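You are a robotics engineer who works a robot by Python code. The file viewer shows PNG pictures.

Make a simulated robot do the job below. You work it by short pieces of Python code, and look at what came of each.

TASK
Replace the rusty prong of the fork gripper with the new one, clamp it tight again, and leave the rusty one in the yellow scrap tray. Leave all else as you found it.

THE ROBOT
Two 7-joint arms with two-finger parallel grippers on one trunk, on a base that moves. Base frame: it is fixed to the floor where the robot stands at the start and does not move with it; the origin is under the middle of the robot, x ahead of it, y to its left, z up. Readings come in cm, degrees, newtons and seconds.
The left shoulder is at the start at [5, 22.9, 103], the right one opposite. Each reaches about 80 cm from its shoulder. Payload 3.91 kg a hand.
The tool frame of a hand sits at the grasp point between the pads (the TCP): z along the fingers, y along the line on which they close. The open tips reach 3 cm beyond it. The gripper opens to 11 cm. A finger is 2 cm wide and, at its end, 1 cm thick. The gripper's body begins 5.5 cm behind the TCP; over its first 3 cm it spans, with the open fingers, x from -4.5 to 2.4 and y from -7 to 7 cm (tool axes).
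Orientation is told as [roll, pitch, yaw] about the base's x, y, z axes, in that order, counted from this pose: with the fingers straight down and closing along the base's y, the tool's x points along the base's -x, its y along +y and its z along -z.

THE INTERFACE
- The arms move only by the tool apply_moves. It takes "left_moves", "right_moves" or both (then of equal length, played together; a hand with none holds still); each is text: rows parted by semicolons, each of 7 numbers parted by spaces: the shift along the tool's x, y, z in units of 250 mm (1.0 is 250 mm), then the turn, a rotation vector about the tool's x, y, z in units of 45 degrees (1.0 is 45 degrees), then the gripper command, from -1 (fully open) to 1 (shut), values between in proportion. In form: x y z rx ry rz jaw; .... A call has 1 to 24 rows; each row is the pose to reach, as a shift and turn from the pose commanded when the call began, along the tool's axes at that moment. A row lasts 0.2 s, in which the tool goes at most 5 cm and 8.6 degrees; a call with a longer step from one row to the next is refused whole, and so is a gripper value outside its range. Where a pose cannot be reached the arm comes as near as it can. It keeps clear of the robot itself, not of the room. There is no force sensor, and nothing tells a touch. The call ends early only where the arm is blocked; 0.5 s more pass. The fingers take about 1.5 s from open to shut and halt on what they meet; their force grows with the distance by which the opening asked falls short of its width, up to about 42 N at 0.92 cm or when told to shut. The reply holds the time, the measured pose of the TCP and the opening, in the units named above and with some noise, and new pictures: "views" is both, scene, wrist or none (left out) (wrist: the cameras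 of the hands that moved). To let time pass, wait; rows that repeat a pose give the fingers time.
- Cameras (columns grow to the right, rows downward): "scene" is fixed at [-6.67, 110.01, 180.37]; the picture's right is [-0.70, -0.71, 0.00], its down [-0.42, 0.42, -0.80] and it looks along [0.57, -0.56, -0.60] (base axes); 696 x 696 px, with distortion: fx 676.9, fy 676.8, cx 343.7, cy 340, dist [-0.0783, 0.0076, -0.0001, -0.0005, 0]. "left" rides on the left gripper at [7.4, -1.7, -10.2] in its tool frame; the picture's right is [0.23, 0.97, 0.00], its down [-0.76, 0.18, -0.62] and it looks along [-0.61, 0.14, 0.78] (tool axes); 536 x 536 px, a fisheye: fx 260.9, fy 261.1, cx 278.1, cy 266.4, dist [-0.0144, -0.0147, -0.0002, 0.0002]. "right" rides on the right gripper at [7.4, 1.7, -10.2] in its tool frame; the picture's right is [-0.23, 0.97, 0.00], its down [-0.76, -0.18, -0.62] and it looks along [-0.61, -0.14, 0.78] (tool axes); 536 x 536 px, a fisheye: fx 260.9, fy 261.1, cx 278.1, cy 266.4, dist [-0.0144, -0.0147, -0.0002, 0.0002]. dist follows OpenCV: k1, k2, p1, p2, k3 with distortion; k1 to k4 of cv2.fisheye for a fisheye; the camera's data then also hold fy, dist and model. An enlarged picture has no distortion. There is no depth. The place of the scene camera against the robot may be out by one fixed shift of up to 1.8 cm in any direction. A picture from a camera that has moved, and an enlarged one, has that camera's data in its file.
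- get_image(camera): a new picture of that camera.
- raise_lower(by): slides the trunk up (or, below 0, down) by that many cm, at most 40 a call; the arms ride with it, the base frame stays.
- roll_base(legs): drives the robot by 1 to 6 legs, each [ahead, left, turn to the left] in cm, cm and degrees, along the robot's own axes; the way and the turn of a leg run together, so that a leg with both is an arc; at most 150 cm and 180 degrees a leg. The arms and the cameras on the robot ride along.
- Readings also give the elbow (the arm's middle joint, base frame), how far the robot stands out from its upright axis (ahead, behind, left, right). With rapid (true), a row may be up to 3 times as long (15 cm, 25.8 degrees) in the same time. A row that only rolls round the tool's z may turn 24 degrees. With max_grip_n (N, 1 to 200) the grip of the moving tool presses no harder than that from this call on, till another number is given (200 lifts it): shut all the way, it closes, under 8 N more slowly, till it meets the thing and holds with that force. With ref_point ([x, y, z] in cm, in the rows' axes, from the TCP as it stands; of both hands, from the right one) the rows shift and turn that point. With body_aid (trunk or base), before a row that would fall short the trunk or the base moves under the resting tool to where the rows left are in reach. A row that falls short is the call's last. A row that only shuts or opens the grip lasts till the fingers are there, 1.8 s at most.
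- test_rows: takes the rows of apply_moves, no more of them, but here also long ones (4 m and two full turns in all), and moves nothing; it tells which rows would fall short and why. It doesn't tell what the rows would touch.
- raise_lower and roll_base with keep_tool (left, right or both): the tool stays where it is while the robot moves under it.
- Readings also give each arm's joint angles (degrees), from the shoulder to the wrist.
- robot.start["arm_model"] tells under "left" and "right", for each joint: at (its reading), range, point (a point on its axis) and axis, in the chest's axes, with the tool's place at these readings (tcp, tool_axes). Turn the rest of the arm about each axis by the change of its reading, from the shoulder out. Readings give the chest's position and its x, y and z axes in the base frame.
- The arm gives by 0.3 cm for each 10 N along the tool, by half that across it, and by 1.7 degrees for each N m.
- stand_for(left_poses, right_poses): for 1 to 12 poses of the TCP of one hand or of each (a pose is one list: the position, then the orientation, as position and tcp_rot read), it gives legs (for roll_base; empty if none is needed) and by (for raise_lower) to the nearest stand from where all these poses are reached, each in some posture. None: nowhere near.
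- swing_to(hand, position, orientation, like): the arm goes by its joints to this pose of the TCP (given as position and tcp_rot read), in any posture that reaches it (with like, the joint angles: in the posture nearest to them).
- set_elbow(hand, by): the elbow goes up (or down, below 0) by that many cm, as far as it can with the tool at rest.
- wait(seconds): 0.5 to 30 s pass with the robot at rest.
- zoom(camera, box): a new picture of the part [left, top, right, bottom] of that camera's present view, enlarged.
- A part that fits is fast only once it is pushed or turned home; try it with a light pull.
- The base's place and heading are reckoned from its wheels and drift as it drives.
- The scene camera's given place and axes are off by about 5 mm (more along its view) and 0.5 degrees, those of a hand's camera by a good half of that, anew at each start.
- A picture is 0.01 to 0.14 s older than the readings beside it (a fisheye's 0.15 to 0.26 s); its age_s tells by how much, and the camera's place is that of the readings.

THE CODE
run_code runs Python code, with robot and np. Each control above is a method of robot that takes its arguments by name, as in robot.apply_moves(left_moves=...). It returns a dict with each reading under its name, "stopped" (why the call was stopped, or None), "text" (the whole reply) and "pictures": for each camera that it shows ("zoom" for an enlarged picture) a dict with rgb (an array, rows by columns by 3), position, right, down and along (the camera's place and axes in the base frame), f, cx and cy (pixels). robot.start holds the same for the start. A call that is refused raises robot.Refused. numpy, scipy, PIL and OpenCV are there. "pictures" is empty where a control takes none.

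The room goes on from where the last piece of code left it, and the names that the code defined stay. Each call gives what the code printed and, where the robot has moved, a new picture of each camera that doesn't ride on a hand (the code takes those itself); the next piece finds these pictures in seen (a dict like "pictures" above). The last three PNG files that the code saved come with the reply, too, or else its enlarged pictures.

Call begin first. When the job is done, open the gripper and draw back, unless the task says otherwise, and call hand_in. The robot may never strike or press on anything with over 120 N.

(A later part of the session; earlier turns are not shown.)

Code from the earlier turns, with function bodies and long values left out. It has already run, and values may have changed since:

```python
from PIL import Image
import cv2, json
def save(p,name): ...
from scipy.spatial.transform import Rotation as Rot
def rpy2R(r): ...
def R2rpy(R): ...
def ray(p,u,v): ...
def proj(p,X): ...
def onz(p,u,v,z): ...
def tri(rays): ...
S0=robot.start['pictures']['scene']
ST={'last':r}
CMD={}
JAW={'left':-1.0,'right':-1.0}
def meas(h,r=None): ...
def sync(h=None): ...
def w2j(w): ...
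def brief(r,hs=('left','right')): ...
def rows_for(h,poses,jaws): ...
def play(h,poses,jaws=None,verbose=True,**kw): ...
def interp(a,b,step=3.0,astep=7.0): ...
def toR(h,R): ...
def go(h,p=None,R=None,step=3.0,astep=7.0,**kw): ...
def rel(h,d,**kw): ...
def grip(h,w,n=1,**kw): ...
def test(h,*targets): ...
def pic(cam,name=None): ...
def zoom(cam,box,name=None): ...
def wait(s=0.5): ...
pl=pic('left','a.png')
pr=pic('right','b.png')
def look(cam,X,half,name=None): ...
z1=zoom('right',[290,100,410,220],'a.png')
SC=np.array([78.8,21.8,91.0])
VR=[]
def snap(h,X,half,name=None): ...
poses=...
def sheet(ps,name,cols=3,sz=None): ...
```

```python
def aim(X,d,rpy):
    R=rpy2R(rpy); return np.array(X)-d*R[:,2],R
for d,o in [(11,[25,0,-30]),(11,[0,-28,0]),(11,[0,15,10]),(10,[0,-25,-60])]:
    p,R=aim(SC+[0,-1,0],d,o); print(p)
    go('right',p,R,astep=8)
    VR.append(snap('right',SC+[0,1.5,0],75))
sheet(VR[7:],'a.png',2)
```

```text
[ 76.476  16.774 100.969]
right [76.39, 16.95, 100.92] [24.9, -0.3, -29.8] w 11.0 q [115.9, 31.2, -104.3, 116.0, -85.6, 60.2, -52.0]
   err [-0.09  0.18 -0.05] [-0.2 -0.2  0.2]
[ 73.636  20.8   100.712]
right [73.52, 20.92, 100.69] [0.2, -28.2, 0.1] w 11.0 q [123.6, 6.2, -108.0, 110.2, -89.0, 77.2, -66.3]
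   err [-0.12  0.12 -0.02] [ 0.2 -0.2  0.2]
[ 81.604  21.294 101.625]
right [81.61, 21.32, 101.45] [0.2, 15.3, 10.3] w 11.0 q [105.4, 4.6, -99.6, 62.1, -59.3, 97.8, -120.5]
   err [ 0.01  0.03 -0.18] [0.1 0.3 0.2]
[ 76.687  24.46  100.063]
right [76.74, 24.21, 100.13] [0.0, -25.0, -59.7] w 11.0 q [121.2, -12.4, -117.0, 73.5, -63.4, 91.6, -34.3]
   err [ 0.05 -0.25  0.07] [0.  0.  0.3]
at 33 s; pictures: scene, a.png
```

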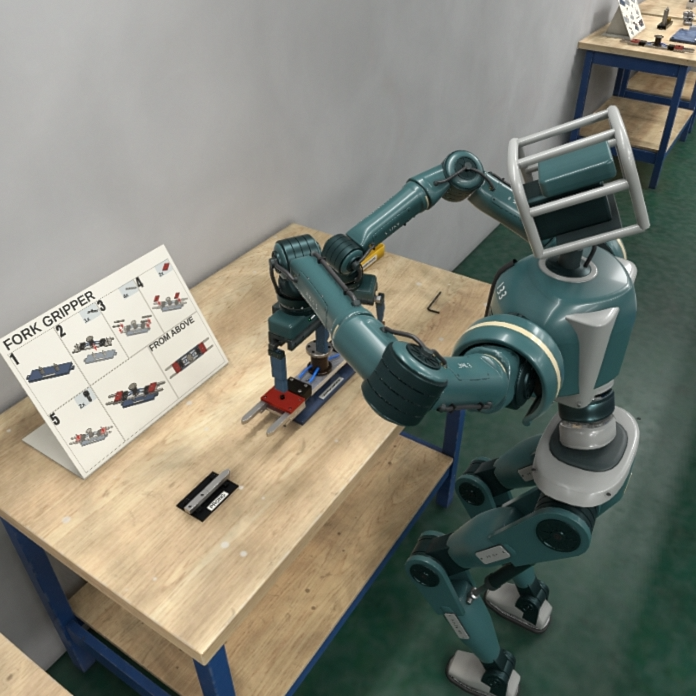

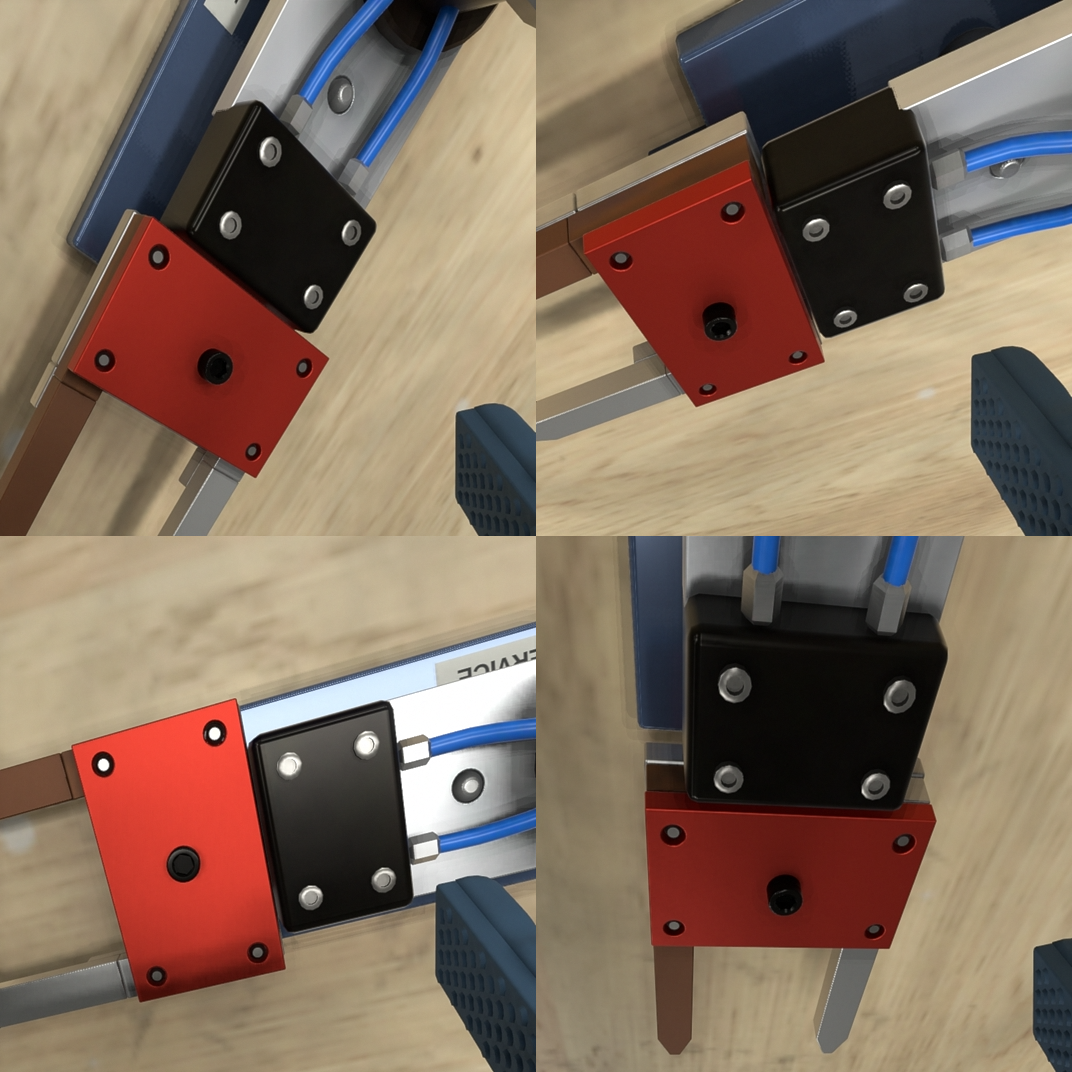

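```python
from scipy import ndimage as ndi
from scipy.optimize import least_squares
lab=[
[(83,226),(194,199),(217,401),(121,419),(264,236),(341,218),(341,341),(272,355)],
[(82,225),(205,195),(226,417),(123,438),(283,235),(367,215),(361,353),(286,369)],
[(620,379),(671,279),(829,391),(770,471),(742,243),(789,159),(888,243),(838,316)],
[(1287,464),(1255,364),(1444,306),(1459,417),(1269,285),(1243,192),(1372,147),(1390,246)],
[(340,984),(256,946),(328,754),(423,807),(216,889),(152,859),(184,734),(253,771)],
[(959,907),(866,929),(798,733),(906,702),(800,910),(740,925),(690,817),(756,799)],
[(1268,1000),(1238,901),(1429,842),(1441,952),(1256,821),(1231,729),(1362,683),(1377,782)],
[(104,360),(158,257),(303,367),(253,451),(230,224),(270,151),(351,231),(313,296)],
[(621,259),(733,210),(797,356),(708,388),(816,229),(897,196),(915,293),(845,318)],
[(103,764),(215,733),(258,952),(156,975),(289,765),(367,744),(384,879),(310,897)],
[(674,927),(673,833),(904,841),(875,930),(728,778),(734,684),(899,696),(875,785)]]
def blob(p,uv,rad,kind):
    im=p['rgb'].astype(float); yy,xx=np.mgrid[:im.shape[0],:im.shape[1]]
    uv=np.array(uv,float)
    for it in range(2):
        rr=np.hypot(xx-uv[0],yy-uv[1]); m=rr<rad
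        g=im[...,2]
        if kind=='pin':
            hi=np.median(g[rr<2.5]); lo=np.percentile(g[m],15); b=(g>(hi+lo)/2)&m
        else:
            lo=np.median(g[(rr>rad-2)&m]); hi=np.percentile(g[m],85); b=(g>lo+0.25*(hi-lo))&m
        b=ndi.binary_fill_holes(ndi.binary_closing(b))
        l,n=ndi.label(b)
        if n==0: return None
        k=1+np.argmax(ndi.sum(b,l,range(1,n+1))); b=l==k
        if kind!='pin':
            hull=cv2.convexHull(np.argwhere(b)[:,::-1].astype(np.int32)); bb=np.zeros(b.shape,np.uint8); cv2.fillConvexPoly(bb,hull,1); b=bb>0
        uv=np.array([xx[b].mean(),yy[b].mean()])
    return uv
OBS=[]
for i,(p,L) in enumerate(zip(VR,lab)):
    for j,uv in enumerate(L):
        uv=np.array(uv)%536
        c=blob(p,uv,9 if j<4 else 21,'pin' if j<4 else 'w')
        if c is None or np.linalg.norm(c-uv)>3: print('bad',i,j,uv,c); c=uv.astype(float)
        OBS.append((p,j,c))
CAL={'left':np.zeros(6),'right':np.zeros(6)}
def cal(p,c=None):
    # corrected camera: shift c[:3] (cm) and turn c[3:] (deg) in the camera's own axes
    if c is None: c=CAL[p['h']]
    A=np.array([p['right'],p['down'],p['along']],float).T
    U,_,Vt=np.linalg.svd(A); A=U@Vt
    B=A@Rot.from_rotvec(c[3:6],degrees=True).as_matrix()
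    q=dict(p); q['position']=np.array(p['position'])+A@c[:3]; q['right'],q['down'],q['along']=B.T
    return q
X0=np.array([tri([ray(p,*c) for p,j,c in OBS if j==k])[0] for k in range(8)])
def res(x):
    X=x[6:].reshape(-1,3); return np.concatenate([proj(cal(p,x[:6]),X[j])-c for p,j,c in OBS])
x0=np.r_[np.zeros(6),X0.ravel()]; print('rms before',res(x0).std())
s=least_squares(res,x0); print('rms',s.fun.std(), s.x[:6]); XM=s.x[6:].reshape(-1,3); print(XM)
print(s.fun.reshape(len(VR),8,2).mean(1)); print([round(p['f']) for p in VR])
print(np.sqrt(np.diag(np.linalg.inv(s.jac.T@s.jac)))[:9]*s.fun.std())
```

```text
bad 1 6 [361 353] [362.909 361.061]
rms before 2.7736991918739586
rms 1.5605680243358881 [ 0.129 -0.262  0.167 -0.655 -0.112  0.307]
[[76.433 19.447 90.169]
 [75.81  22.601 90.17 ]
 [81.922 23.812 90.21 ]
 [82.551 20.657 90.207]
 [76.724 24.638 90.576]
 [76.315 26.696 90.581]
 [79.861 27.395 90.606]
 [80.278 25.336 90.602]]
[[-0.947 -2.164]
 [-1.418 -1.367]
 [ 2.045  0.076]
 [-1.354  0.368]
 [ 1.957 -0.675]
 [-1.501  0.032]
 [ 0.712  0.848]
 [-0.96   1.565]
 [ 2.328  3.323]
 [ 1.005 -0.077]
 [-1.585 -1.789]]
[772, 682, 575, 555, 638, 727, 554, 684, 726, 731, 694]
[0.058 0.079 0.081 0.168 0.167 0.212 0.017 0.018 0.041]
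at 33 s; pictures: none, as the robot has not moved
```

```python
OBS=[o for k,o in enumerate(OBS) if k not in (14,6)]
idx={id(p):i for i,p in enumerate(VR)}
def res2(x):
    X=x[6:30].reshape(-1,3); D=x[30:].reshape(-1,6)
    cams=[cal(cal(p,x[:6]),D[i]) for i,p in enumerate(VR)]
    return np.concatenate([(proj(cams[idx[id(p)]],X[j])-c)/0.3 for p,j,c in OBS]+[(D[:,:3]/0.05).ravel(),(D[:,3:]/0.1).ravel(),x[:3]/0.3,x[3:6]/0.3])
s2=least_squares(res2,np.r_[s.x,np.zeros(6*len(VR))]); print(s2.x[:6]); XM=s2.x[6:30].reshape(-1,3); print(XM); print(s2.x[30:].reshape(-1,6)); print((s2.fun[:2*len(OBS)]*0.3).std())
CAL['right']=s2.x[:6].copy()
go('right',[79,20,102],[0,0,12],astep=8)
go('right',[82,20.5,98],[0,0,12])
wait(); A1=look('right',[79.2,21.6,91],22,'a.png')
print(ST['last']['text'])
```

```text
[ 0.226  0.008  0.156 -0.084 -0.255  0.062]
[[76.446 19.443 90.252]
 [75.813 22.601 90.258]
 [81.931 23.826 90.25 ]
 [82.567 20.667 90.247]
 [76.724 24.642 90.66 ]
 [76.308 26.705 90.664]
 [79.862 27.413 90.664]
 [80.282 25.348 90.659]]
[[-0.029  0.005 -0.062  0.014 -0.019 -0.036]
 [-0.033 -0.023 -0.011  0.054 -0.077  0.014]
 [ 0.03   0.001 -0.024 -0.015  0.025  0.054]
 [-0.015  0.012 -0.024 -0.001 -0.101  0.035]
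 [ 0.054 -0.011 -0.019  0.01   0.006  0.068]
 [-0.026 -0.016  0.029 -0.002 -0.067 -0.024]
 [ 0.015 -0.042  0.074 -0.005  0.102 -0.117]
 [-0.009  0.021  0.023 -0.044  0.042 -0.034]
 [ 0.051  0.079  0.005 -0.116  0.048 -0.006]
 [ 0.026 -0.014  0.04   0.031 -0.016  0.034]
 [-0.058 -0.012 -0.025  0.065  0.028  0.019]]
0.21704117663334793
right [79.09, 19.96, 101.97] [0.1, 0.0, 12.0] w 11.0 q [113.0, 12.3, -102.5, 85.6, -67.0, 84.8, -109.6]
   err [ 0.09 -0.04 -0.03] [ 0.1  0.  -0. ]
right [82.03, 20.29, 97.85] [0.1, 0.0, 12.0] w 11.0 q [107.9, 10.8, -104.9, 80.2, -70.7, 82.1, -113.6]
   err [ 0.03 -0.21 -0.15] [0.1 0.  0. ]
t: 37.2
left_position: [61.72, 51.84, 110.44]
left_tcp_rot: [0.0, 0.0, 12.7]
left_gripper_width: 11.01
left_joint angles: [-9.4, 119.8, 27.4, 111.6, 123.2, -92.9, 32.2]
left_elbow: [32.77, 60.56, 126.79]
right_position: [82.04, 20.29, 97.87]
right_tcp_rot: [0.1, -0.1, 11.9]
right_gripper_width: 11.0
right_joint angles: [107.9, 10.9, -104.9, 80.3, -70.7, 82.1, -113.5]
right_elbow: [74.33, -8.75, 120.26]
trunk travel left (down, up): [-33.0, 17.3]
robot x, y, heading: [34.59, 10.04, 12.4]
stands out: [53.0, 29.5, 56.7, 33.4]
chest position: [34.57, 10.05, 111.3]
chest axes: [[0.9759, 0.2184, 0.0], [-0.2184, 0.9759, 0.0], [0.0, 0.0, 1.0]]
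at 37 s; pictures: scene, a.png
```

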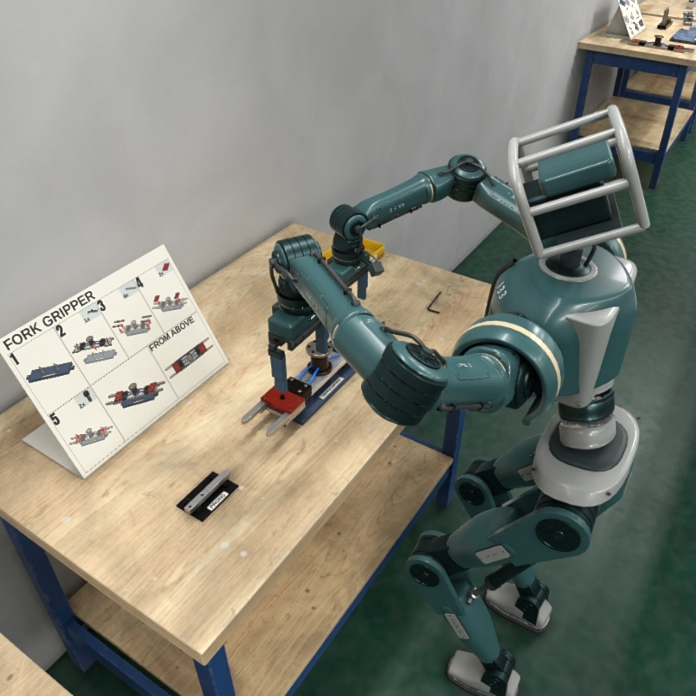

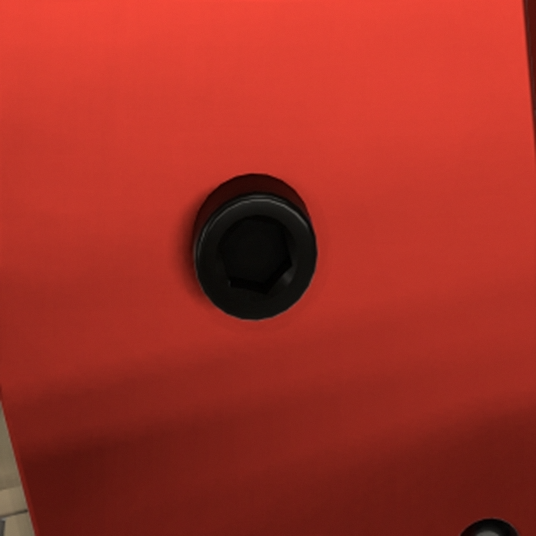

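```python
O=XM[:4].mean(0); YW=11.31
RW=Rot.from_euler('z',YW,degrees=True).as_matrix(); U,V,Z=RW.T
def W(u,v,z=0): return O+RW@np.array([u,v,z],float)
def toW(X): return (np.array(X)-O)@RW
print(O,toW(XM))
def projN(p,X):
    X=np.asarray(X,float)-p['position']; c=np.stack([X@p['right'],X@p['down'],X@p['along']],-1)
    assert p.get('model') is None
    return np.stack([p['cx']+p['f']*c[...,0]/c[...,2],p['cy']+p['f']*c[...,1]/c[...,2]],-1)
def gam(im,g=0.5,gain=1.0): return (255*np.clip(gain*im/255.,0,1)**g).astype(np.uint8)
def rect(p,C,half,ex,ey,N=600,g=1.0,gain=1.0,grid=None):
    # picture of the plane through C; image right = ex, image down = ey
    t=(np.arange(N)-(N-1)/2)*2*half/N
    X=np.array(C)+t[None,:,None]*np.array(ex)+t[:,None,None]*np.array(ey)
    uv=projN(p,X).astype(np.float32)
    im=gam(cv2.remap(p['rgb'],uv[...,0],uv[...,1],cv2.INTER_CUBIC),g,gain)
    if grid:
        ov=im.copy()
        for k in range(-int(half/grid),int(half/grid)+1):
            a=int(round((N-1)/2+k*grid*N/2/half)); col=(0,255,255) if k else (255,255,0)
            cv2.line(ov,(a,0),(a,N),col,1); cv2.line(ov,(0,a),(N,a),col,1)
        im=cv2.addWeighted(ov,0.35,im,0.65,0)
    return im
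def top(p,C,half,**k): return rect(p,C,half,-V,-U,**k)   # as the robot sees it: up = away, right = right
def pnp(p,which=range(8),verbose=False,XMs=None):
    XMs=XM if XMs is None else XMs
    q=cal(p); obs=[]
    for it in range(2):
        obs=[]
        for j in which:
            uv=proj(q,XMs[j]); sc=q['f']/((XMs[j]-q['position'])@q['along'])
            rad=(0.25 if j<4 else 0.55)*sc
            if min(uv)<rad or max(uv)>p['rgb'].shape[0]-rad: continue
            c=blob(p,uv,rad,'pin' if j<4 else 'w')
            if c is not None and np.linalg.norm(c-uv)<0.25*sc: obs.append((j,c))
        q0=cal(p)
        f=lambda x: np.concatenate([(proj(cal(q0,x),XMs[j])-c)/0.3 for j,c in obs]+[x[:3]/0.07,x[3:]/0.12])
        s=least_squares(f,np.zeros(6),loss='soft_l1'); q=cal(q0,s.x)
    if verbose: print('pnp',[j for j,c in obs],s.x,'res',np.abs(s.fun[:2*len(obs)]*0.3).max().round(2))
    q['d']=s.x
    return q
def same(q,z):
    # give zoom z (same camera place) the refined pose of q
    r=dict(z); r.update({k:q[k] for k in ('position','right','down','along')}); return r
A1w=snap('right',W(0,1.5),85); q=pnp(A1w,verbose=True); A1c=same(q,A1)
VRc=[pnp(p) for p in VR]
sheet([top(A1c,W(0,0,0.65),0.8,g=0.6,gain=3),top(A1c,W(0,0,0.65),0.8,g=0.6,gain=3,grid=0.1),top(VRc[9],W(0,0,0.65),0.8,g=0.6,gain=3),top(VRc[9],W(0,0,0.05),5,grid=1)],'a.png',2)
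```

```text
[79.189 21.634 90.252] [[-3.12  -1.61   0.   ]
 [-3.121  1.61   0.006]
 [ 3.119  1.611 -0.001]
 [ 3.122 -1.611 -0.005]
 [-1.828  3.433  0.408]
 [-1.831  5.537  0.412]
 [ 1.793  5.534  0.412]
 [ 1.799  3.427  0.408]]
pnp [0, 1, 2, 3, 4, 5, 6, 7] [-0.042  0.033  0.032 -0.014  0.002 -0.04 ] res 0.28
at 38 s; pictures: scene, a.png
```

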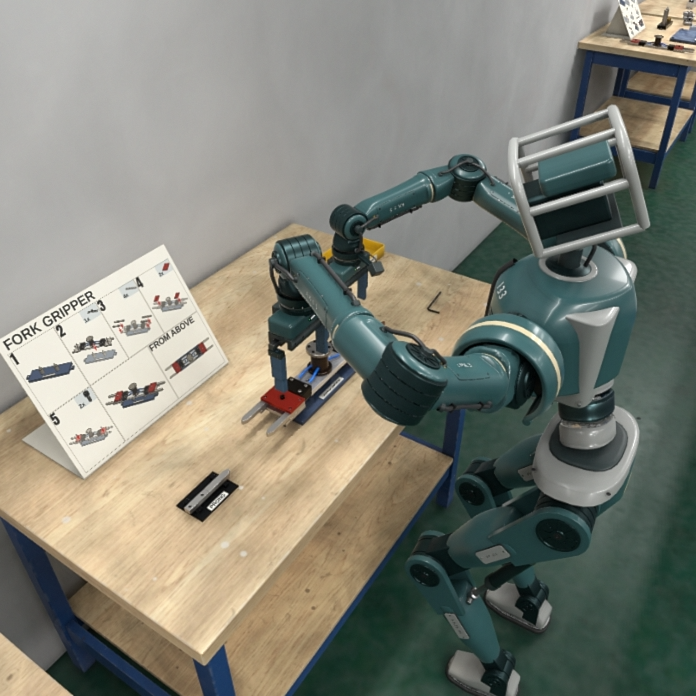

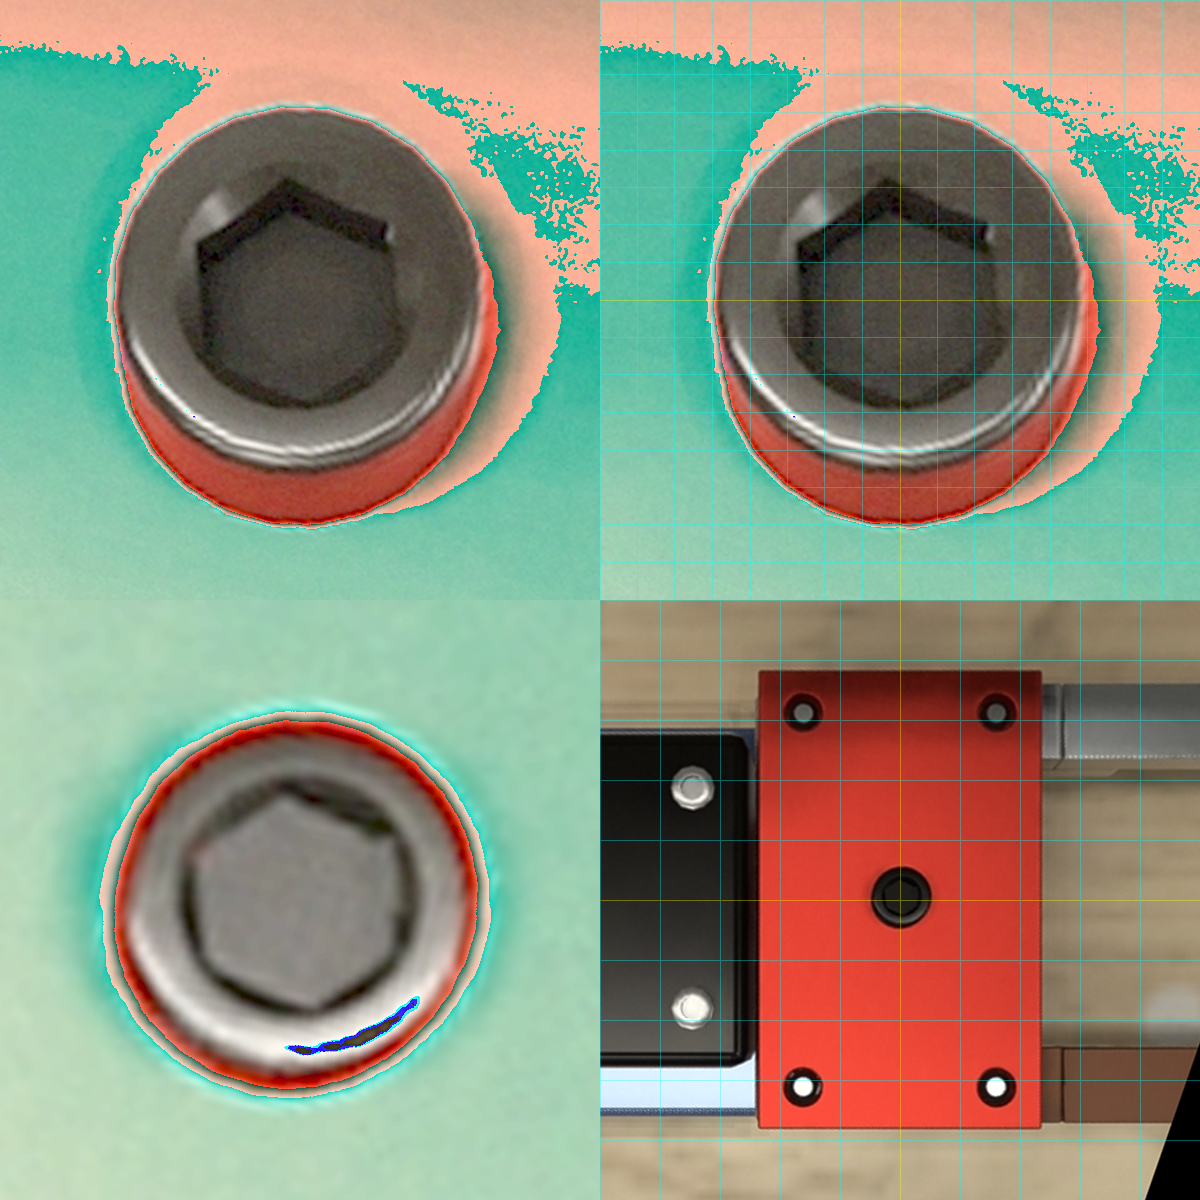

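```python
def gam(im,g=0.5,gain=1.0): return (255*np.clip(gain*im.astype(float)/255.,0,1)**g).astype(np.uint8)
rel('right',[0,-2,5])
KC=np.array([79.5,-9.5,84.3])
go('right',[80,-9,98],[0,0,12])
K1=snap('right',KC,70)
go('right',[78,-9,94],[0,0,-70],astep=8)
K2=snap('right',KC,80)
go('left',[72,35,106],[0,0,12])
go('left',[78,21,103],[0,0,12])
VL=[snap('left',SC+[0,1.5,0],75)]
sheet([K1,K2,VL[0]],'a.png')
```

```text
right [82.04, 18.42, 102.71] [0.1, -0.1, 11.9] w 11.0 q [113.4, 13.9, -103.3, 81.3, -66.6, 86.5, -115.3]
   err [ 0.04 -0.08 -0.29] [ 0.1 -0.1 -0.1]
right [80.2, -9.14, 97.88] [0.2, -0.1, 12.0] w 11.0 q [116.3, 64.2, -110.4, 115.0, -78.5, 88.2, -130.7]
   err [ 0.2  -0.14 -0.12] [ 0.2 -0.1  0. ]
right [77.98, -9.1, 93.9] [0.4, -0.1, -70.0] w 11.0 q [116.5, 65.8, -116.9, 121.1, -82.5, 82.4, -45.2]
   err [-0.02 -0.1  -0.1 ] [ 0.  -0.4  0. ]
left [71.78, 34.55, 106.18] [0.3, 0.0, 12.1] w 11.01 q [-44.3, 144.0, 58.5, 105.9, 124.2, -80.7, 56.2]
   err [-0.22 -0.45  0.18] [0.3 0.1 0.1]
left [73.69, 30.42, 105.28] [0.0, 0.0, 11.8] w 11.01 q [-65.7, 146.6, 83.6, 101.8, 111.2, -92.9, 67.0]
   err [-4.31  9.42  2.28] [ 0.   0.  -0.2]
at 48 s; pictures: scene, a.png
```

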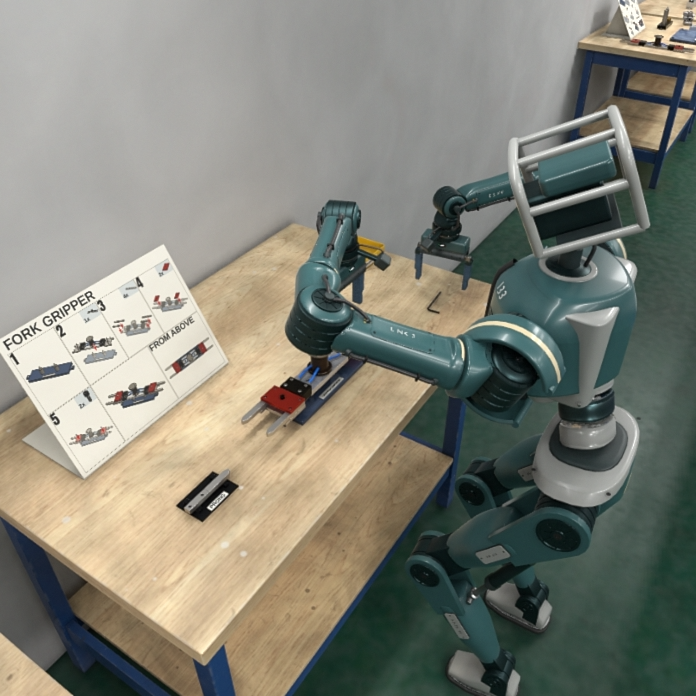

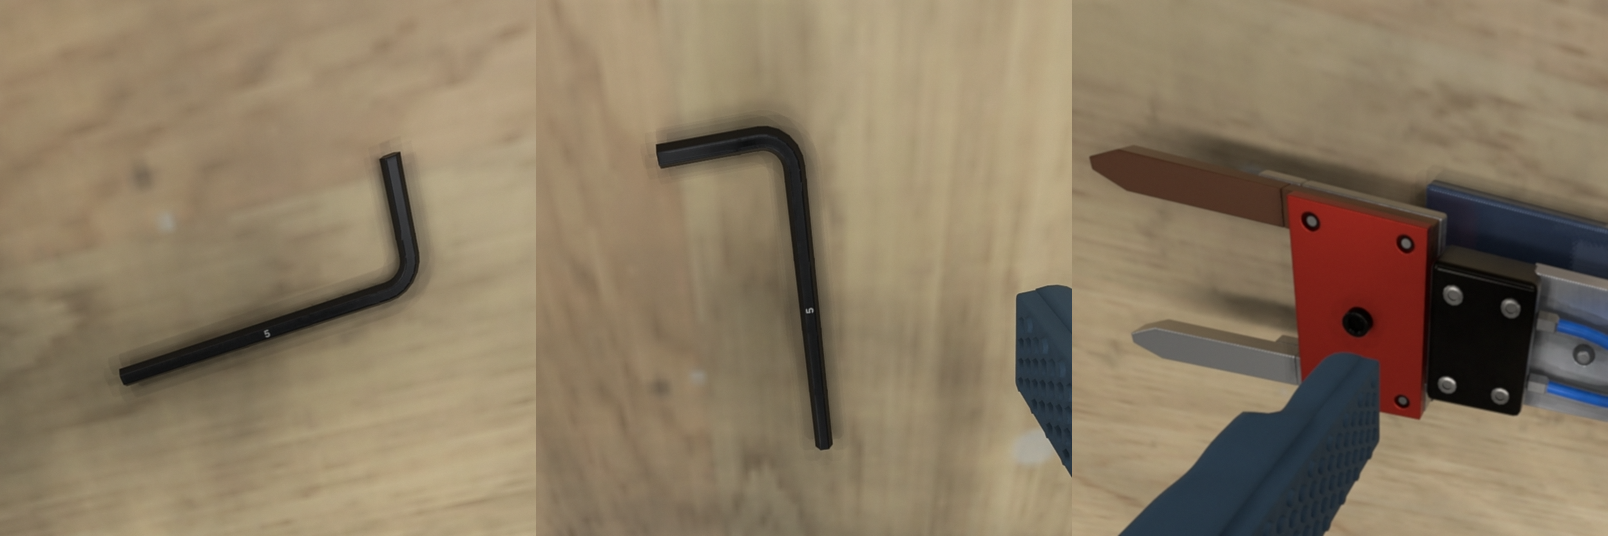

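```python
sync('left')
AM=robot.start['arm_model']
def chest(r=None):
    r=r or ST['last']; return np.array(r['chest position']),np.array(r['chest axes']).T
def fk(h,q,pts=False):
    m=AM[h]; R=np.eye(3); t=np.zeros(3); P=[]
    for i in range(7):
        a=np.array(m['axis'][i]); a=a/np.linalg.norm(a); pt=np.array(m['point'][i]); P.append(R@pt+t)
        Ri=Rot.from_rotvec(a*np.radians(q[i]-m['at'][i])).as_matrix()
        t=t+R@(pt-Ri@pt); R=R@Ri
    c,Rc=chest()
    p=c+Rc@(R@np.array(m['tcp'])+t); Rt=Rc@R@np.array(m['tool_axes']).T
    if pts: return p,Rt,[c+Rc@x for x in P]
    return p,Rt
def ik(h,p,R,q0,w=0.01):
    lo,hi=np.array(AM[h]['range']).T
    def f(q):
        pp,RR=fk(h,q); return np.r_[pp-p,Rot.from_matrix(RR@R.T).as_rotvec(degrees=True)*0.3,w*(q-np.array(q0))*0.1]
    s=least_squares(f,np.clip(q0,lo+1.1,hi-1.1),bounds=(lo+1,hi-1)); return s.x.round(1),round(float(np.abs(s.fun[:6]).max()),2)
for h in ('left','right'): print(fk(h,ST['last'][h+'_joint angles'])[0],meas(h)[0])
for q0 in ([112,15,-100,88,-68,85,0],[112,15,-100,88,110,-85,0],[112,15,100,88,68,85,0],[80,20,-60,88,-68,85,0]):
    q,e=ik('left',np.array([78,21,103]),rpy2R([0,0,12]),q0); print(q,e,fk('left',q,True)[2][3])
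t=test('left',([78,21,103],[0,0,12]))
print(t.keys())
```

```text
[ 73.859  30.241 105.257] [ 73.73  30.42 105.24]
[78.051 -9.127 93.856] [78.   -8.9  93.83]
[ 106.7   15.8  -91.8   88.6  -74.    93.2 -107.6] 0.0 [ 61.552  46.073 119.784]
[ 120.1   13.4 -109.2   88.6  119.9  -80.7   67.1] 0.0 [ 59.553  44.426 125.889]
[110.8 -22.  146.   26.2  51.3 114.  171. ] 8.53 [ 64.054  29.119 119.918]
[  94.    14.4  -75.3   88.6  -86.3  105.7 -105.4] 0.0 [ 62.956  45.689 113.751]
left hand would fall short: row 1, 2 (row 1: joint 1, 2 at its end (1 is at the shoulder); short by 5.1 cm and 0.0 degrees; another posture of the arm reaches the last pose; with body_aid the robot looks for a place from which the rows are in reach)
dict_keys(['stopped', 'text', 'left hand would fall short', 'pictures'])
at 48 s; pictures: scene
```

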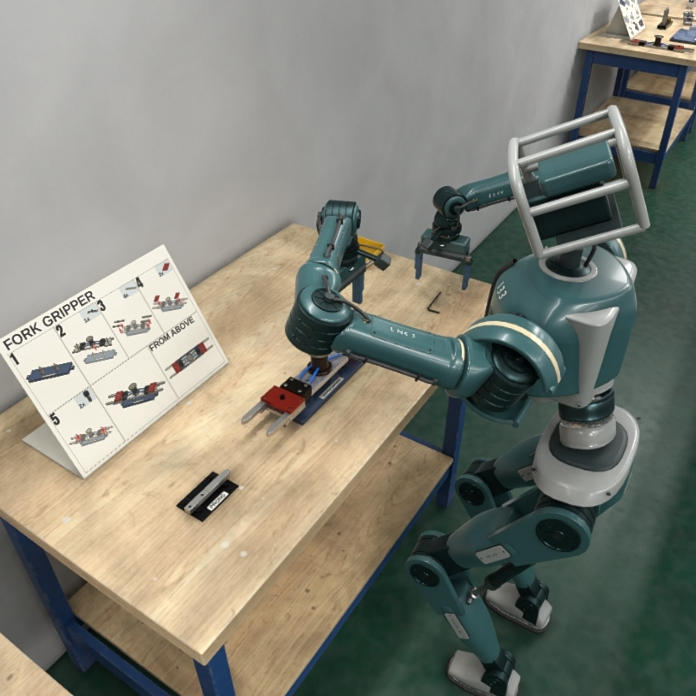

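```python
def play(h,poses,jaws=None,verbose=True,tol=0.7,**kw):
    if jaws is None: jaws=[JAW[h]]*len(poses)
    i=0
    while i<len(poses):
        n=0
        while i+n<len(poses) and n<24 and Rot.from_matrix(CMD[h][1].T@poses[i+n][1]).magnitude()<np.radians(170): n+=1
        r=robot.apply_moves(**{h+'_moves':rows_for(h,poses[i:i+n],jaws[i:i+n])},**kw)
        ST['last']=r; JAW[h]=jaws[i+n-1]
        extra=set(r.keys())-set(robot.start.keys())
        if extra: print('EXTRA',{k:r[k] for k in extra})
        p,R=meas(h); tp,tR=poses[i+n-1]
        if r['stopped'] or any('short' in k for k in extra):
            print(r['text']); sync(h); raise RuntimeError('stopped or short')
        CMD[h]=(np.array(tp,float),tR); i+=n
        if np.linalg.norm(p-tp)>tol or Rot.from_matrix(R@tR.T).magnitude()>np.radians(4):
            print(r['text']); print('target',tp,R2rpy(tR)); raise RuntimeError('off target')
    if verbose:
        p,R=meas(h); print(h,r[h+'_position'],r[h+'_tcp_rot'],'w',r[h+'_gripper_width'],'q',np.round(r[h+'_joint angles']).astype(int),'err',(p-CMD[h][0]).round(2),Rot.from_matrix(R@CMD[h][1].T).as_rotvec(degrees=True).round(1))
    return r
go('left',[68,42,112],[0,0,12])
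r=robot.raise_lower(by=10); ST['last']=r; sync(); brief(r)
qa=np.array(r['left_joint angles'])
qb,e=ik('left',np.array([72,38,118]),rpy2R([0,0,12]),[120,25,-109,100,120,-81,67]); print(qb,e)
for t in np.linspace(0,1,9):
    p,R,P=fk('left',qa+(qb-qa)*t,True); print(p.round(0),P[3].round(0),P[5].round(0))
```

```text
EXTRA {"left joints allow a turn about the tool's z of": [230.0, -140.0]}
left [68.15, 42.0, 111.91] [-0.1, -0.1, 12.0] w 11.01 q [-44 128  69 106 121 -98  51] err [ 0.15  0.   -0.09] [-0.1 -0.1 -0. ]
left [68.05, 42.11, 121.84] [0.0, 0.0, 12.1] w 11.01 q [-43.9, 128.6, 69.3, 105.7, 121.0, -98.5, 51.1]
right [77.92, -8.95, 103.7] [0.2, -0.1, -69.7] w 11.0 q [117.2, 65.4, -117.9, 121.0, -82.3, 81.8, -45.4]
[ 128.2   43.3 -109.6  103.1  118.   -91.8   54.8] 0.0
[ 68.  42. 122.] [ 44.  59. 135.] [ 68.  42. 141.]
[ 65.  51. 123.] [ 36.  61. 135.] [ 63.  52. 142.]
[ 61.  57. 122.] [ 30.  63. 131.] [ 58.  59. 140.]
[ 60.  58. 118.] [ 28.  64. 125.] [ 56.  64. 136.]
[ 63.  55. 115.] [ 31.  64. 120.] [ 59.  64. 131.]
[ 67.  50. 114.] [ 37.  64. 118.] [ 64.  60. 130.]
[ 70.  43. 115.] [ 43.  63. 120.] [ 69.  53. 131.]
[ 71.  38. 116.] [ 48.  61. 127.] [ 72.  44. 134.]
[ 72.  38. 118.] [ 49.  57. 135.] [ 72.  38. 137.]
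at 51 s; pictures: scene
```

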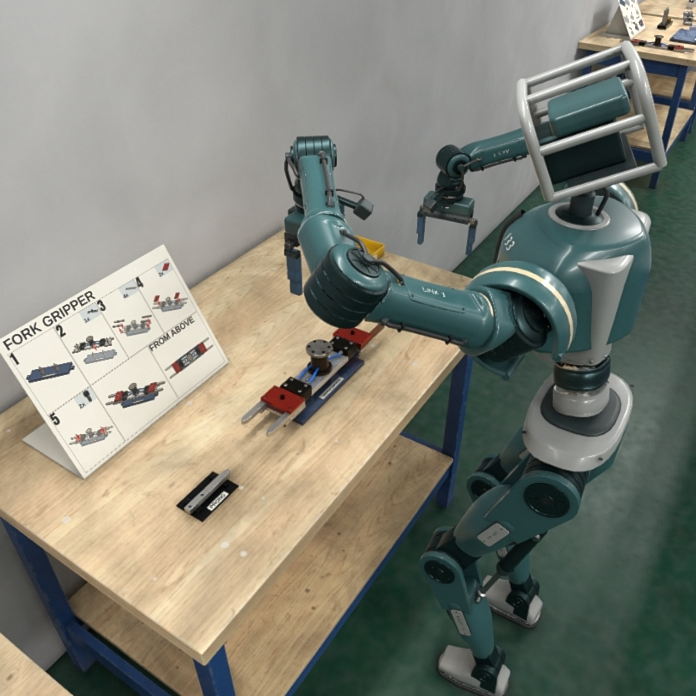

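```python
r=robot.swing_to(hand='left',position=[72,38,118],orientation=[0,0,12],like=[float(x) for x in qb]); ST['last']=r; brief(r)
r=robot.raise_lower(by=-10); ST['last']=r; sync(); brief(r)
robot.start["left joints allow a turn about the tool's z of"]=0; robot.start["right joints allow a turn about the tool's z of"]=0
VL=[]
for p,o in [([78,23,104],[0,0,12]),([80,21,100],[0,0,12]),([79,21,102],[0,0,60]),([79,20,102],[0,0,100]),([79,20,102],[0,0,-40]),([79,20,103],[0,0,-100])]:
    go('left',p,o,astep=8)
    VL.append(snap('left',SC+[0,1.5,0],75))
sheet(VL,'a.png')
```

```text
left [72.03, 38.08, 117.99] [0.0, -0.1, 11.9] w 11.01 q [125.0, 44.0, -105.6, 103.2, 116.0, -93.7, 56.0]
right [78.0, -8.86, 103.9] [0.2, -0.1, -69.7] w 11.0 q [116.3, 65.6, -116.9, 121.0, -82.5, 82.2, -45.3]
left [72.03, 37.97, 108.09] [0.0, -0.1, 11.9] w 11.01 q [125.1, 43.9, -105.7, 103.2, 116.1, -93.6, 56.1]
right [78.02, -8.95, 93.97] [0.4, -0.1, -69.7] w 11.0 q [117.0, 65.4, -117.8, 121.0, -82.5, 81.8, -45.3]
left [78.12, 23.02, 104.02] [0.1, -0.1, 11.9] w 11.01 q [ 117   17 -104   89  116  -86   67] err [0.12 0.02 0.02] [ 0.1 -0.1 -0.1]
left [80.03, 21.11, 99.76] [0.0, -0.1, 11.9] w 11.01 q [ 112   12 -106   84  113  -82   67] err [ 0.03  0.11 -0.24] [ 0.  -0.1 -0.1]
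left [78.93, 21.13, 101.8] [0.1, -0.1, 60.2] w 11.01 q [ 119   12 -110   86  119  -80  114] err [-0.07  0.13 -0.2 ] [0.1 0.  0.2]
left [78.99, 20.01, 101.84] [0.3, -0.2, 100.5] w 11.01 q [ 123    8 -116   85  126  -76  152] err [-0.01  0.01 -0.16] [0.1 0.3 0.5]
left [79.04, 20.13, 101.9] [-0.1, -0.2, -40.0] w 11.01 q [110  13 -98  85 110 -88  18] err [ 0.04  0.13 -0.1 ] [-0.2 -0.1 -0. ]
left [79.08, 19.96, 102.78] [0.1, 0.1, -100.2] w 11.01 q [107  13 -93  85 106 -93 -41] err [ 0.08 -0.04 -0.22] [ 0.1 -0.1 -0.2]
at 74 s; pictures: scene, a.png
```

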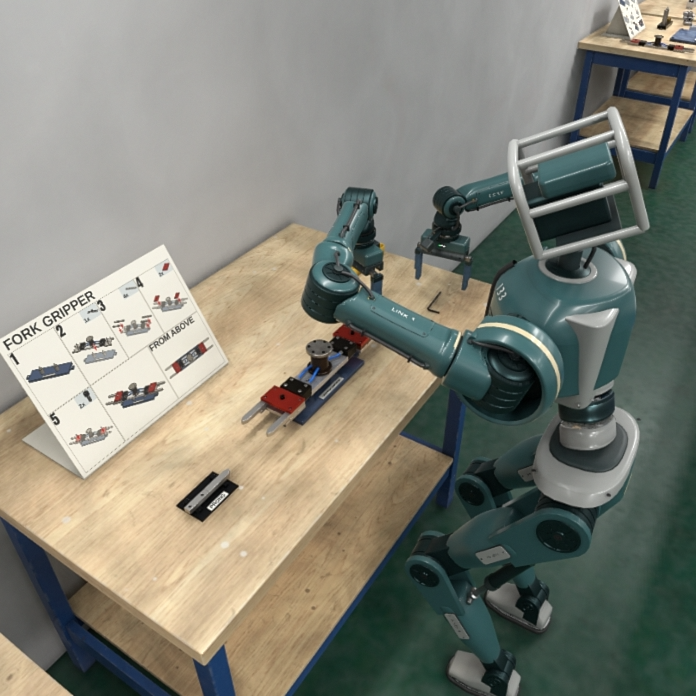

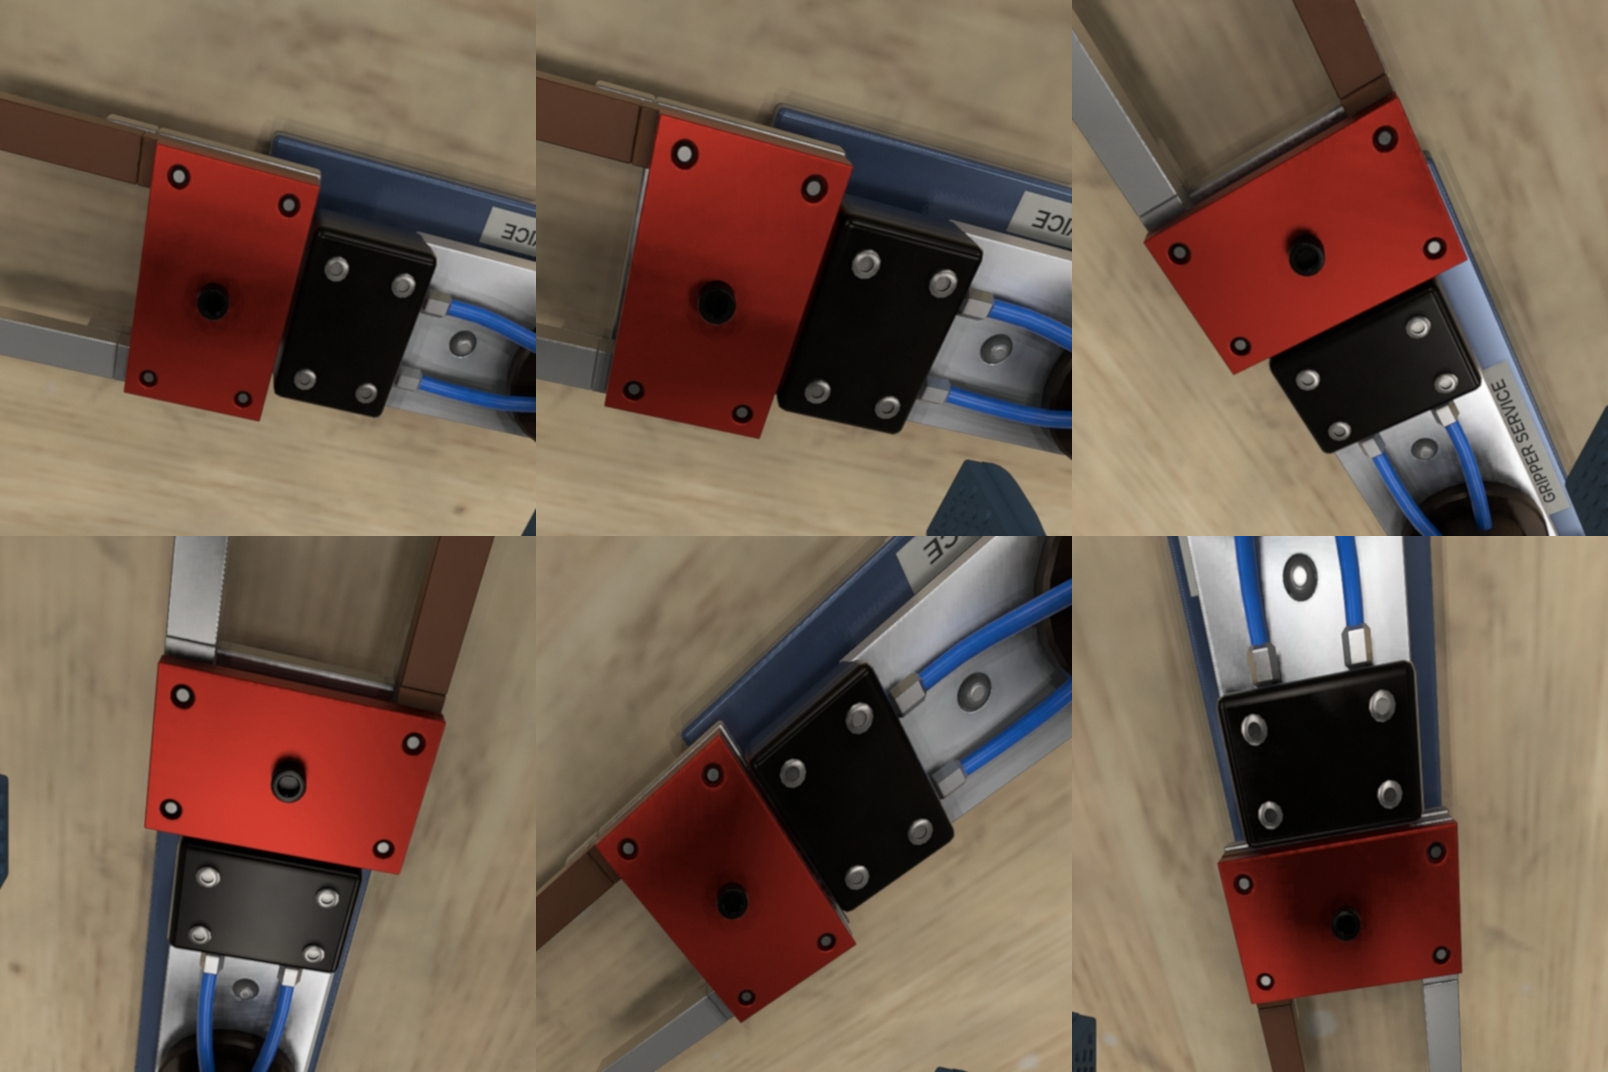

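```python
go('left',[78,21,103],[0,0,0],astep=8)
for d,o in [(11,[0,-35,12]),(11,[-25,-10,30])]:
    p,R=aim(SC+[0,-0.5,0],d,o); print(p)
    go('left',p,R,astep=8)
    VL.append(snap('left',SC+[0,1.5,0],75))
labL=[[(179,176),(289,204),(243,398),(148,378),(336,268),(402,285),(366,393),(305,379)],
[(684,154),(814,188),(742,412),(633,390),(866,263),(943,283),(887,407),(817,390)],
[(1384,138),(1434,247),(1240,345),(1179,253),(1417,327),(1445,383),(1339,431),(1307,379)],
[(413,743),(383,847),(171,808),(182,695),(327,897),(313,953),(200,935),(208,876)],
[(628,848),(713,774),(826,941),(746,997),(792,772),(859,717),(920,831),(856,877)],
[(1265,981),(1244,884),(1436,852),(1441,954),(1270,815),(1253,729),(1381,705),(1389,793)]]
OL=[]
for i,L in enumerate(labL):
    for j,uv in enumerate(L):
        uv=np.array(uv)%536; c=blob(VL[i],uv,9 if j<4 else 21,'pin' if j<4 else 'w')
        if c is not None and np.linalg.norm(c-uv)<3: OL.append((i,j,c))
def fitL():
    def f(x):
        D=x[6:].reshape(-1,6); cams=[cal(cal(p,x[:6]),D[i]) for i,p in enumerate(VL)]
        return np.concatenate([(proj(cams[i],XM[j])-c)/0.3 for i,j,c in OL]+[(D[:,:3]/0.05).ravel(),(D[:,3:]/0.1).ravel(),x[:3]/0.3,x[3:6]/0.3])
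    s=least_squares(f,np.zeros(6+6*len(VL))); print(s.x[:6],(s.fun[:2*len(OL)]*0.3).std()); print(s.x[6:].reshape(-1,6)); return s.x[:6]
CAL['left']=fitL()
for i in (6,7):
    q=pnp(VL[i],verbose=True)
k1,k2=cal(K1),cal(K2)
print('5 mark',tri([ray(k1,267,333),ray(k2,809.5-536,311)]))
sheet([VL[6],VL[7]],'a.png',2)
```

```text
left [78.1, 21.12, 102.92] [-0.2, 0.3, 0.4] w 11.01 q [ 115   14 -102   88  114  -86   58] err [ 0.1   0.12 -0.08] [-0.2  0.3  0.4]
[ 72.629  19.988 100.011]
left [72.71, 20.01, 100.09] [-0.2, -35.1, 12.5] w 11.01 q [ 127   14 -112  124   79  -71  112] err [0.08 0.02 0.08] [-0.1 -0.1  0.4]
[ 74.976  24.46  100.818]
left [74.99, 24.57, 100.75] [-25.1, -9.9, 30.1] w 11.01 q [ 117   38 -107  118   96  -56   96] err [ 0.01  0.11 -0.07] [-0.1  0.   0.1]
[ 0.    -0.237  0.013  0.129 -0.14   0.352] 0.1593440442431286
[[ 0.021 -0.003  0.007  0.022 -0.008  0.071]
 [ 0.016  0.022  0.107  0.023 -0.024  0.071]
 [-0.051 -0.05  -0.005  0.053 -0.013 -0.047]
 [-0.018 -0.034 -0.128 -0.003 -0.044 -0.089]
 [-0.022  0.048 -0.028 -0.069 -0.038  0.019]
 [ 0.054  0.011  0.047 -0.011  0.112  0.014]
 [ 0.     0.     0.     0.     0.     0.   ]
 [ 0.     0.     0.     0.     0.     0.   ]]
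pnp [0, 1, 2, 3, 4, 5] [ 0.004 -0.059 -0.045  0.12  -0.06  -0.058] res 0.36
pnp [0, 1, 2, 3, 4, 5, 6, 7] [ 0.029  0.065 -0.034  0.04   0.08   0.09 ] res 0.3
5 mark (array([80.133, -9.514, 84.583]), [0.011, 0.011])
at 81 s; pictures: scene, a.png
```

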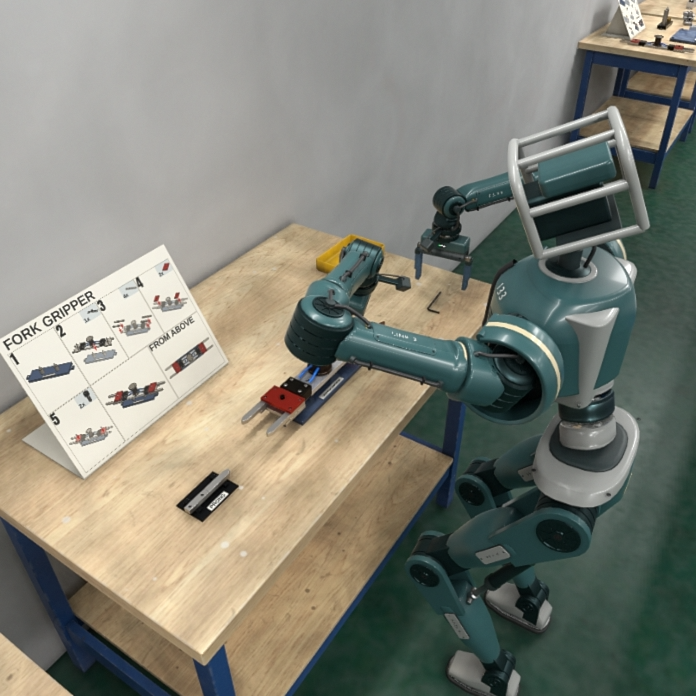

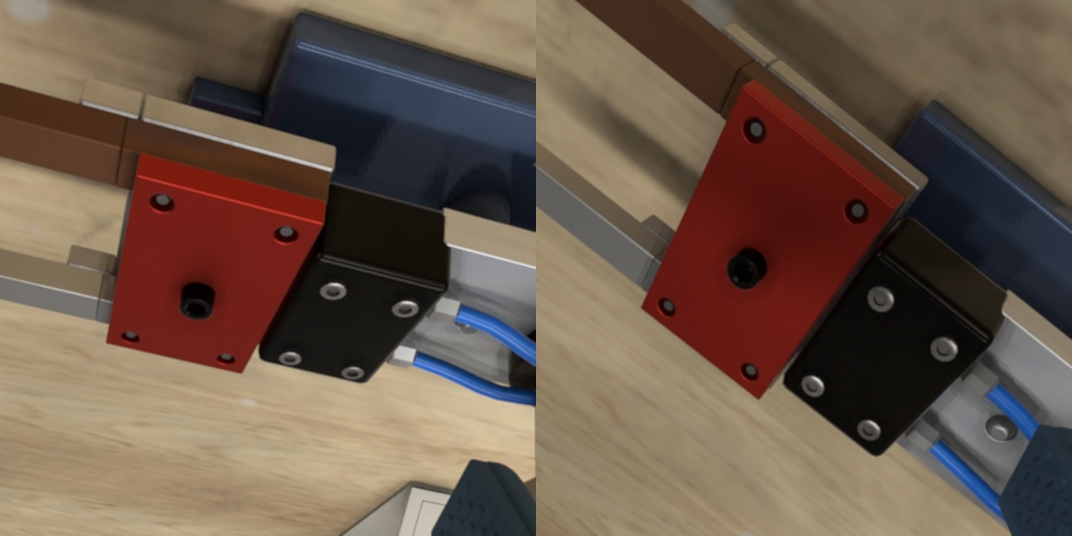

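```python
VLc=[pnp(p) for p in VL]
# plate corners
c1=tri([ray(VLc[6],136,175),ray(VLc[7],742-536,87),ray(VRc[9],72.5,745-536)]); print('corner',toW(c1[0]),c1[1])
c2=tri([ray(VLc[6],243,372.5),ray(VLc[7],759.5-536,398.5),ray(VRc[9],285,968.5-536)]); print('corner',toW(c2[0]),c2[1])
ims=[rect(VRc[8],W(-3.8,0,-1),3.5,-V,-Z,grid=0.5),rect(VRc[8],W(0,0,0.5),1.0,-V,-Z,g=0.6,gain=2,grid=0.1),
     top(k2,[80,-9,84.33],6,grid=1,g=0.6),top(k1,[80,-9,84.33],6,grid=1,g=0.6)]
sheet(ims,'a.png',2)
```

```text
corner [-3.794 -2.328  0.108] [0.024, 0.007, 0.031]
corner [3.796 2.367 0.065] [0.033, 0.016, 0.026]
at 81 s; pictures: a.png
```

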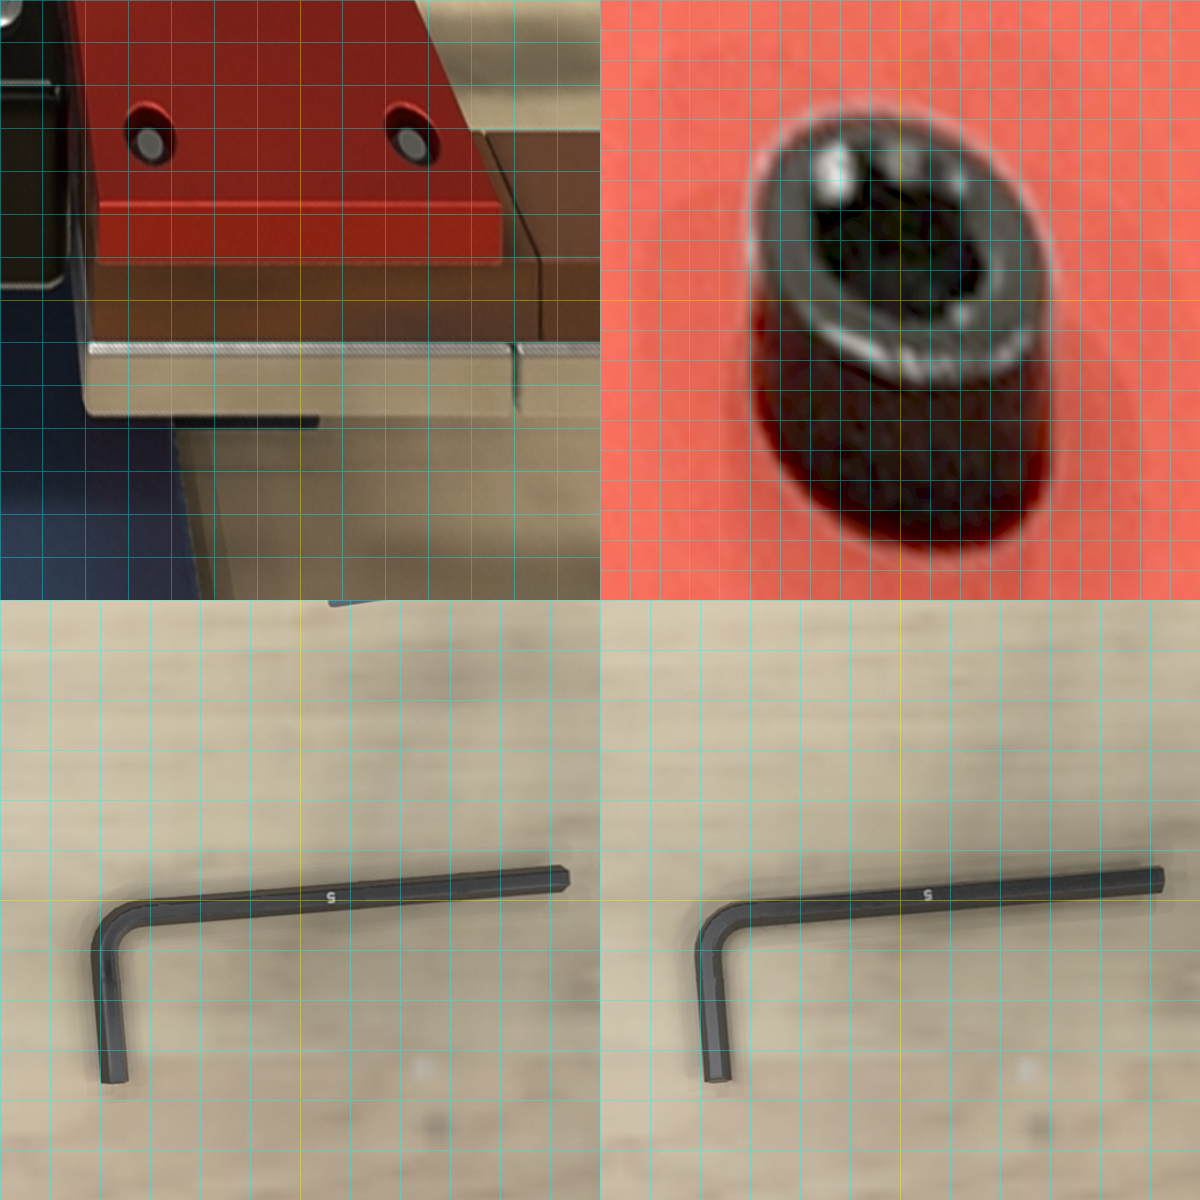

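```python
TZ=84.08
KCORN=np.array([80,-9,84.33])+U*(-0.34)+V*3.98; KANG=11.31-90+4.8
go('left',[74,30,106],[0,0,0],astep=8)
go('left',[70,60,102],[0,0,-20],astep=8)
NP=np.array([68,70,85.6])
go('left',[68,69,97],[0,0,0])
N1=snap('left',NP,90)
go('left',[68,69,96],[0,0,-78],astep=8)
N2=snap('left',NP,90)
sheet([N1,N2],'a.png',2)
```

```text
left [73.89, 30.07, 106.16] [-0.1, 0.3, -0.2] w 11.01 q [ 121   32 -104  100  117  -89   53] err [-0.11  0.07  0.16] [-0.1  0.3 -0.2]
left [70.07, 59.82, 101.75] [-0.3, 0.2, -20.2] w 11.01 q [ 117   67 -108   92  101  -97  -10] err [ 0.07 -0.18 -0.25] [-0.2  0.3 -0.2]
left [68.11, 68.72, 96.89] [-0.1, 0.2, 0.3] w 11.01 q [ 115   72 -114   81   97  -92   -5] err [ 0.11 -0.28 -0.11] [-0.1  0.2  0.3]
left [68.05, 69.15, 96.01] [-0.2, 0.1, -78.0] w 11.01 q [ 112   73 -111   81   96  -91  -84] err [0.05 0.15 0.01] [0.1 0.2 0. ]
at 90 s; pictures: scene, a.png
```

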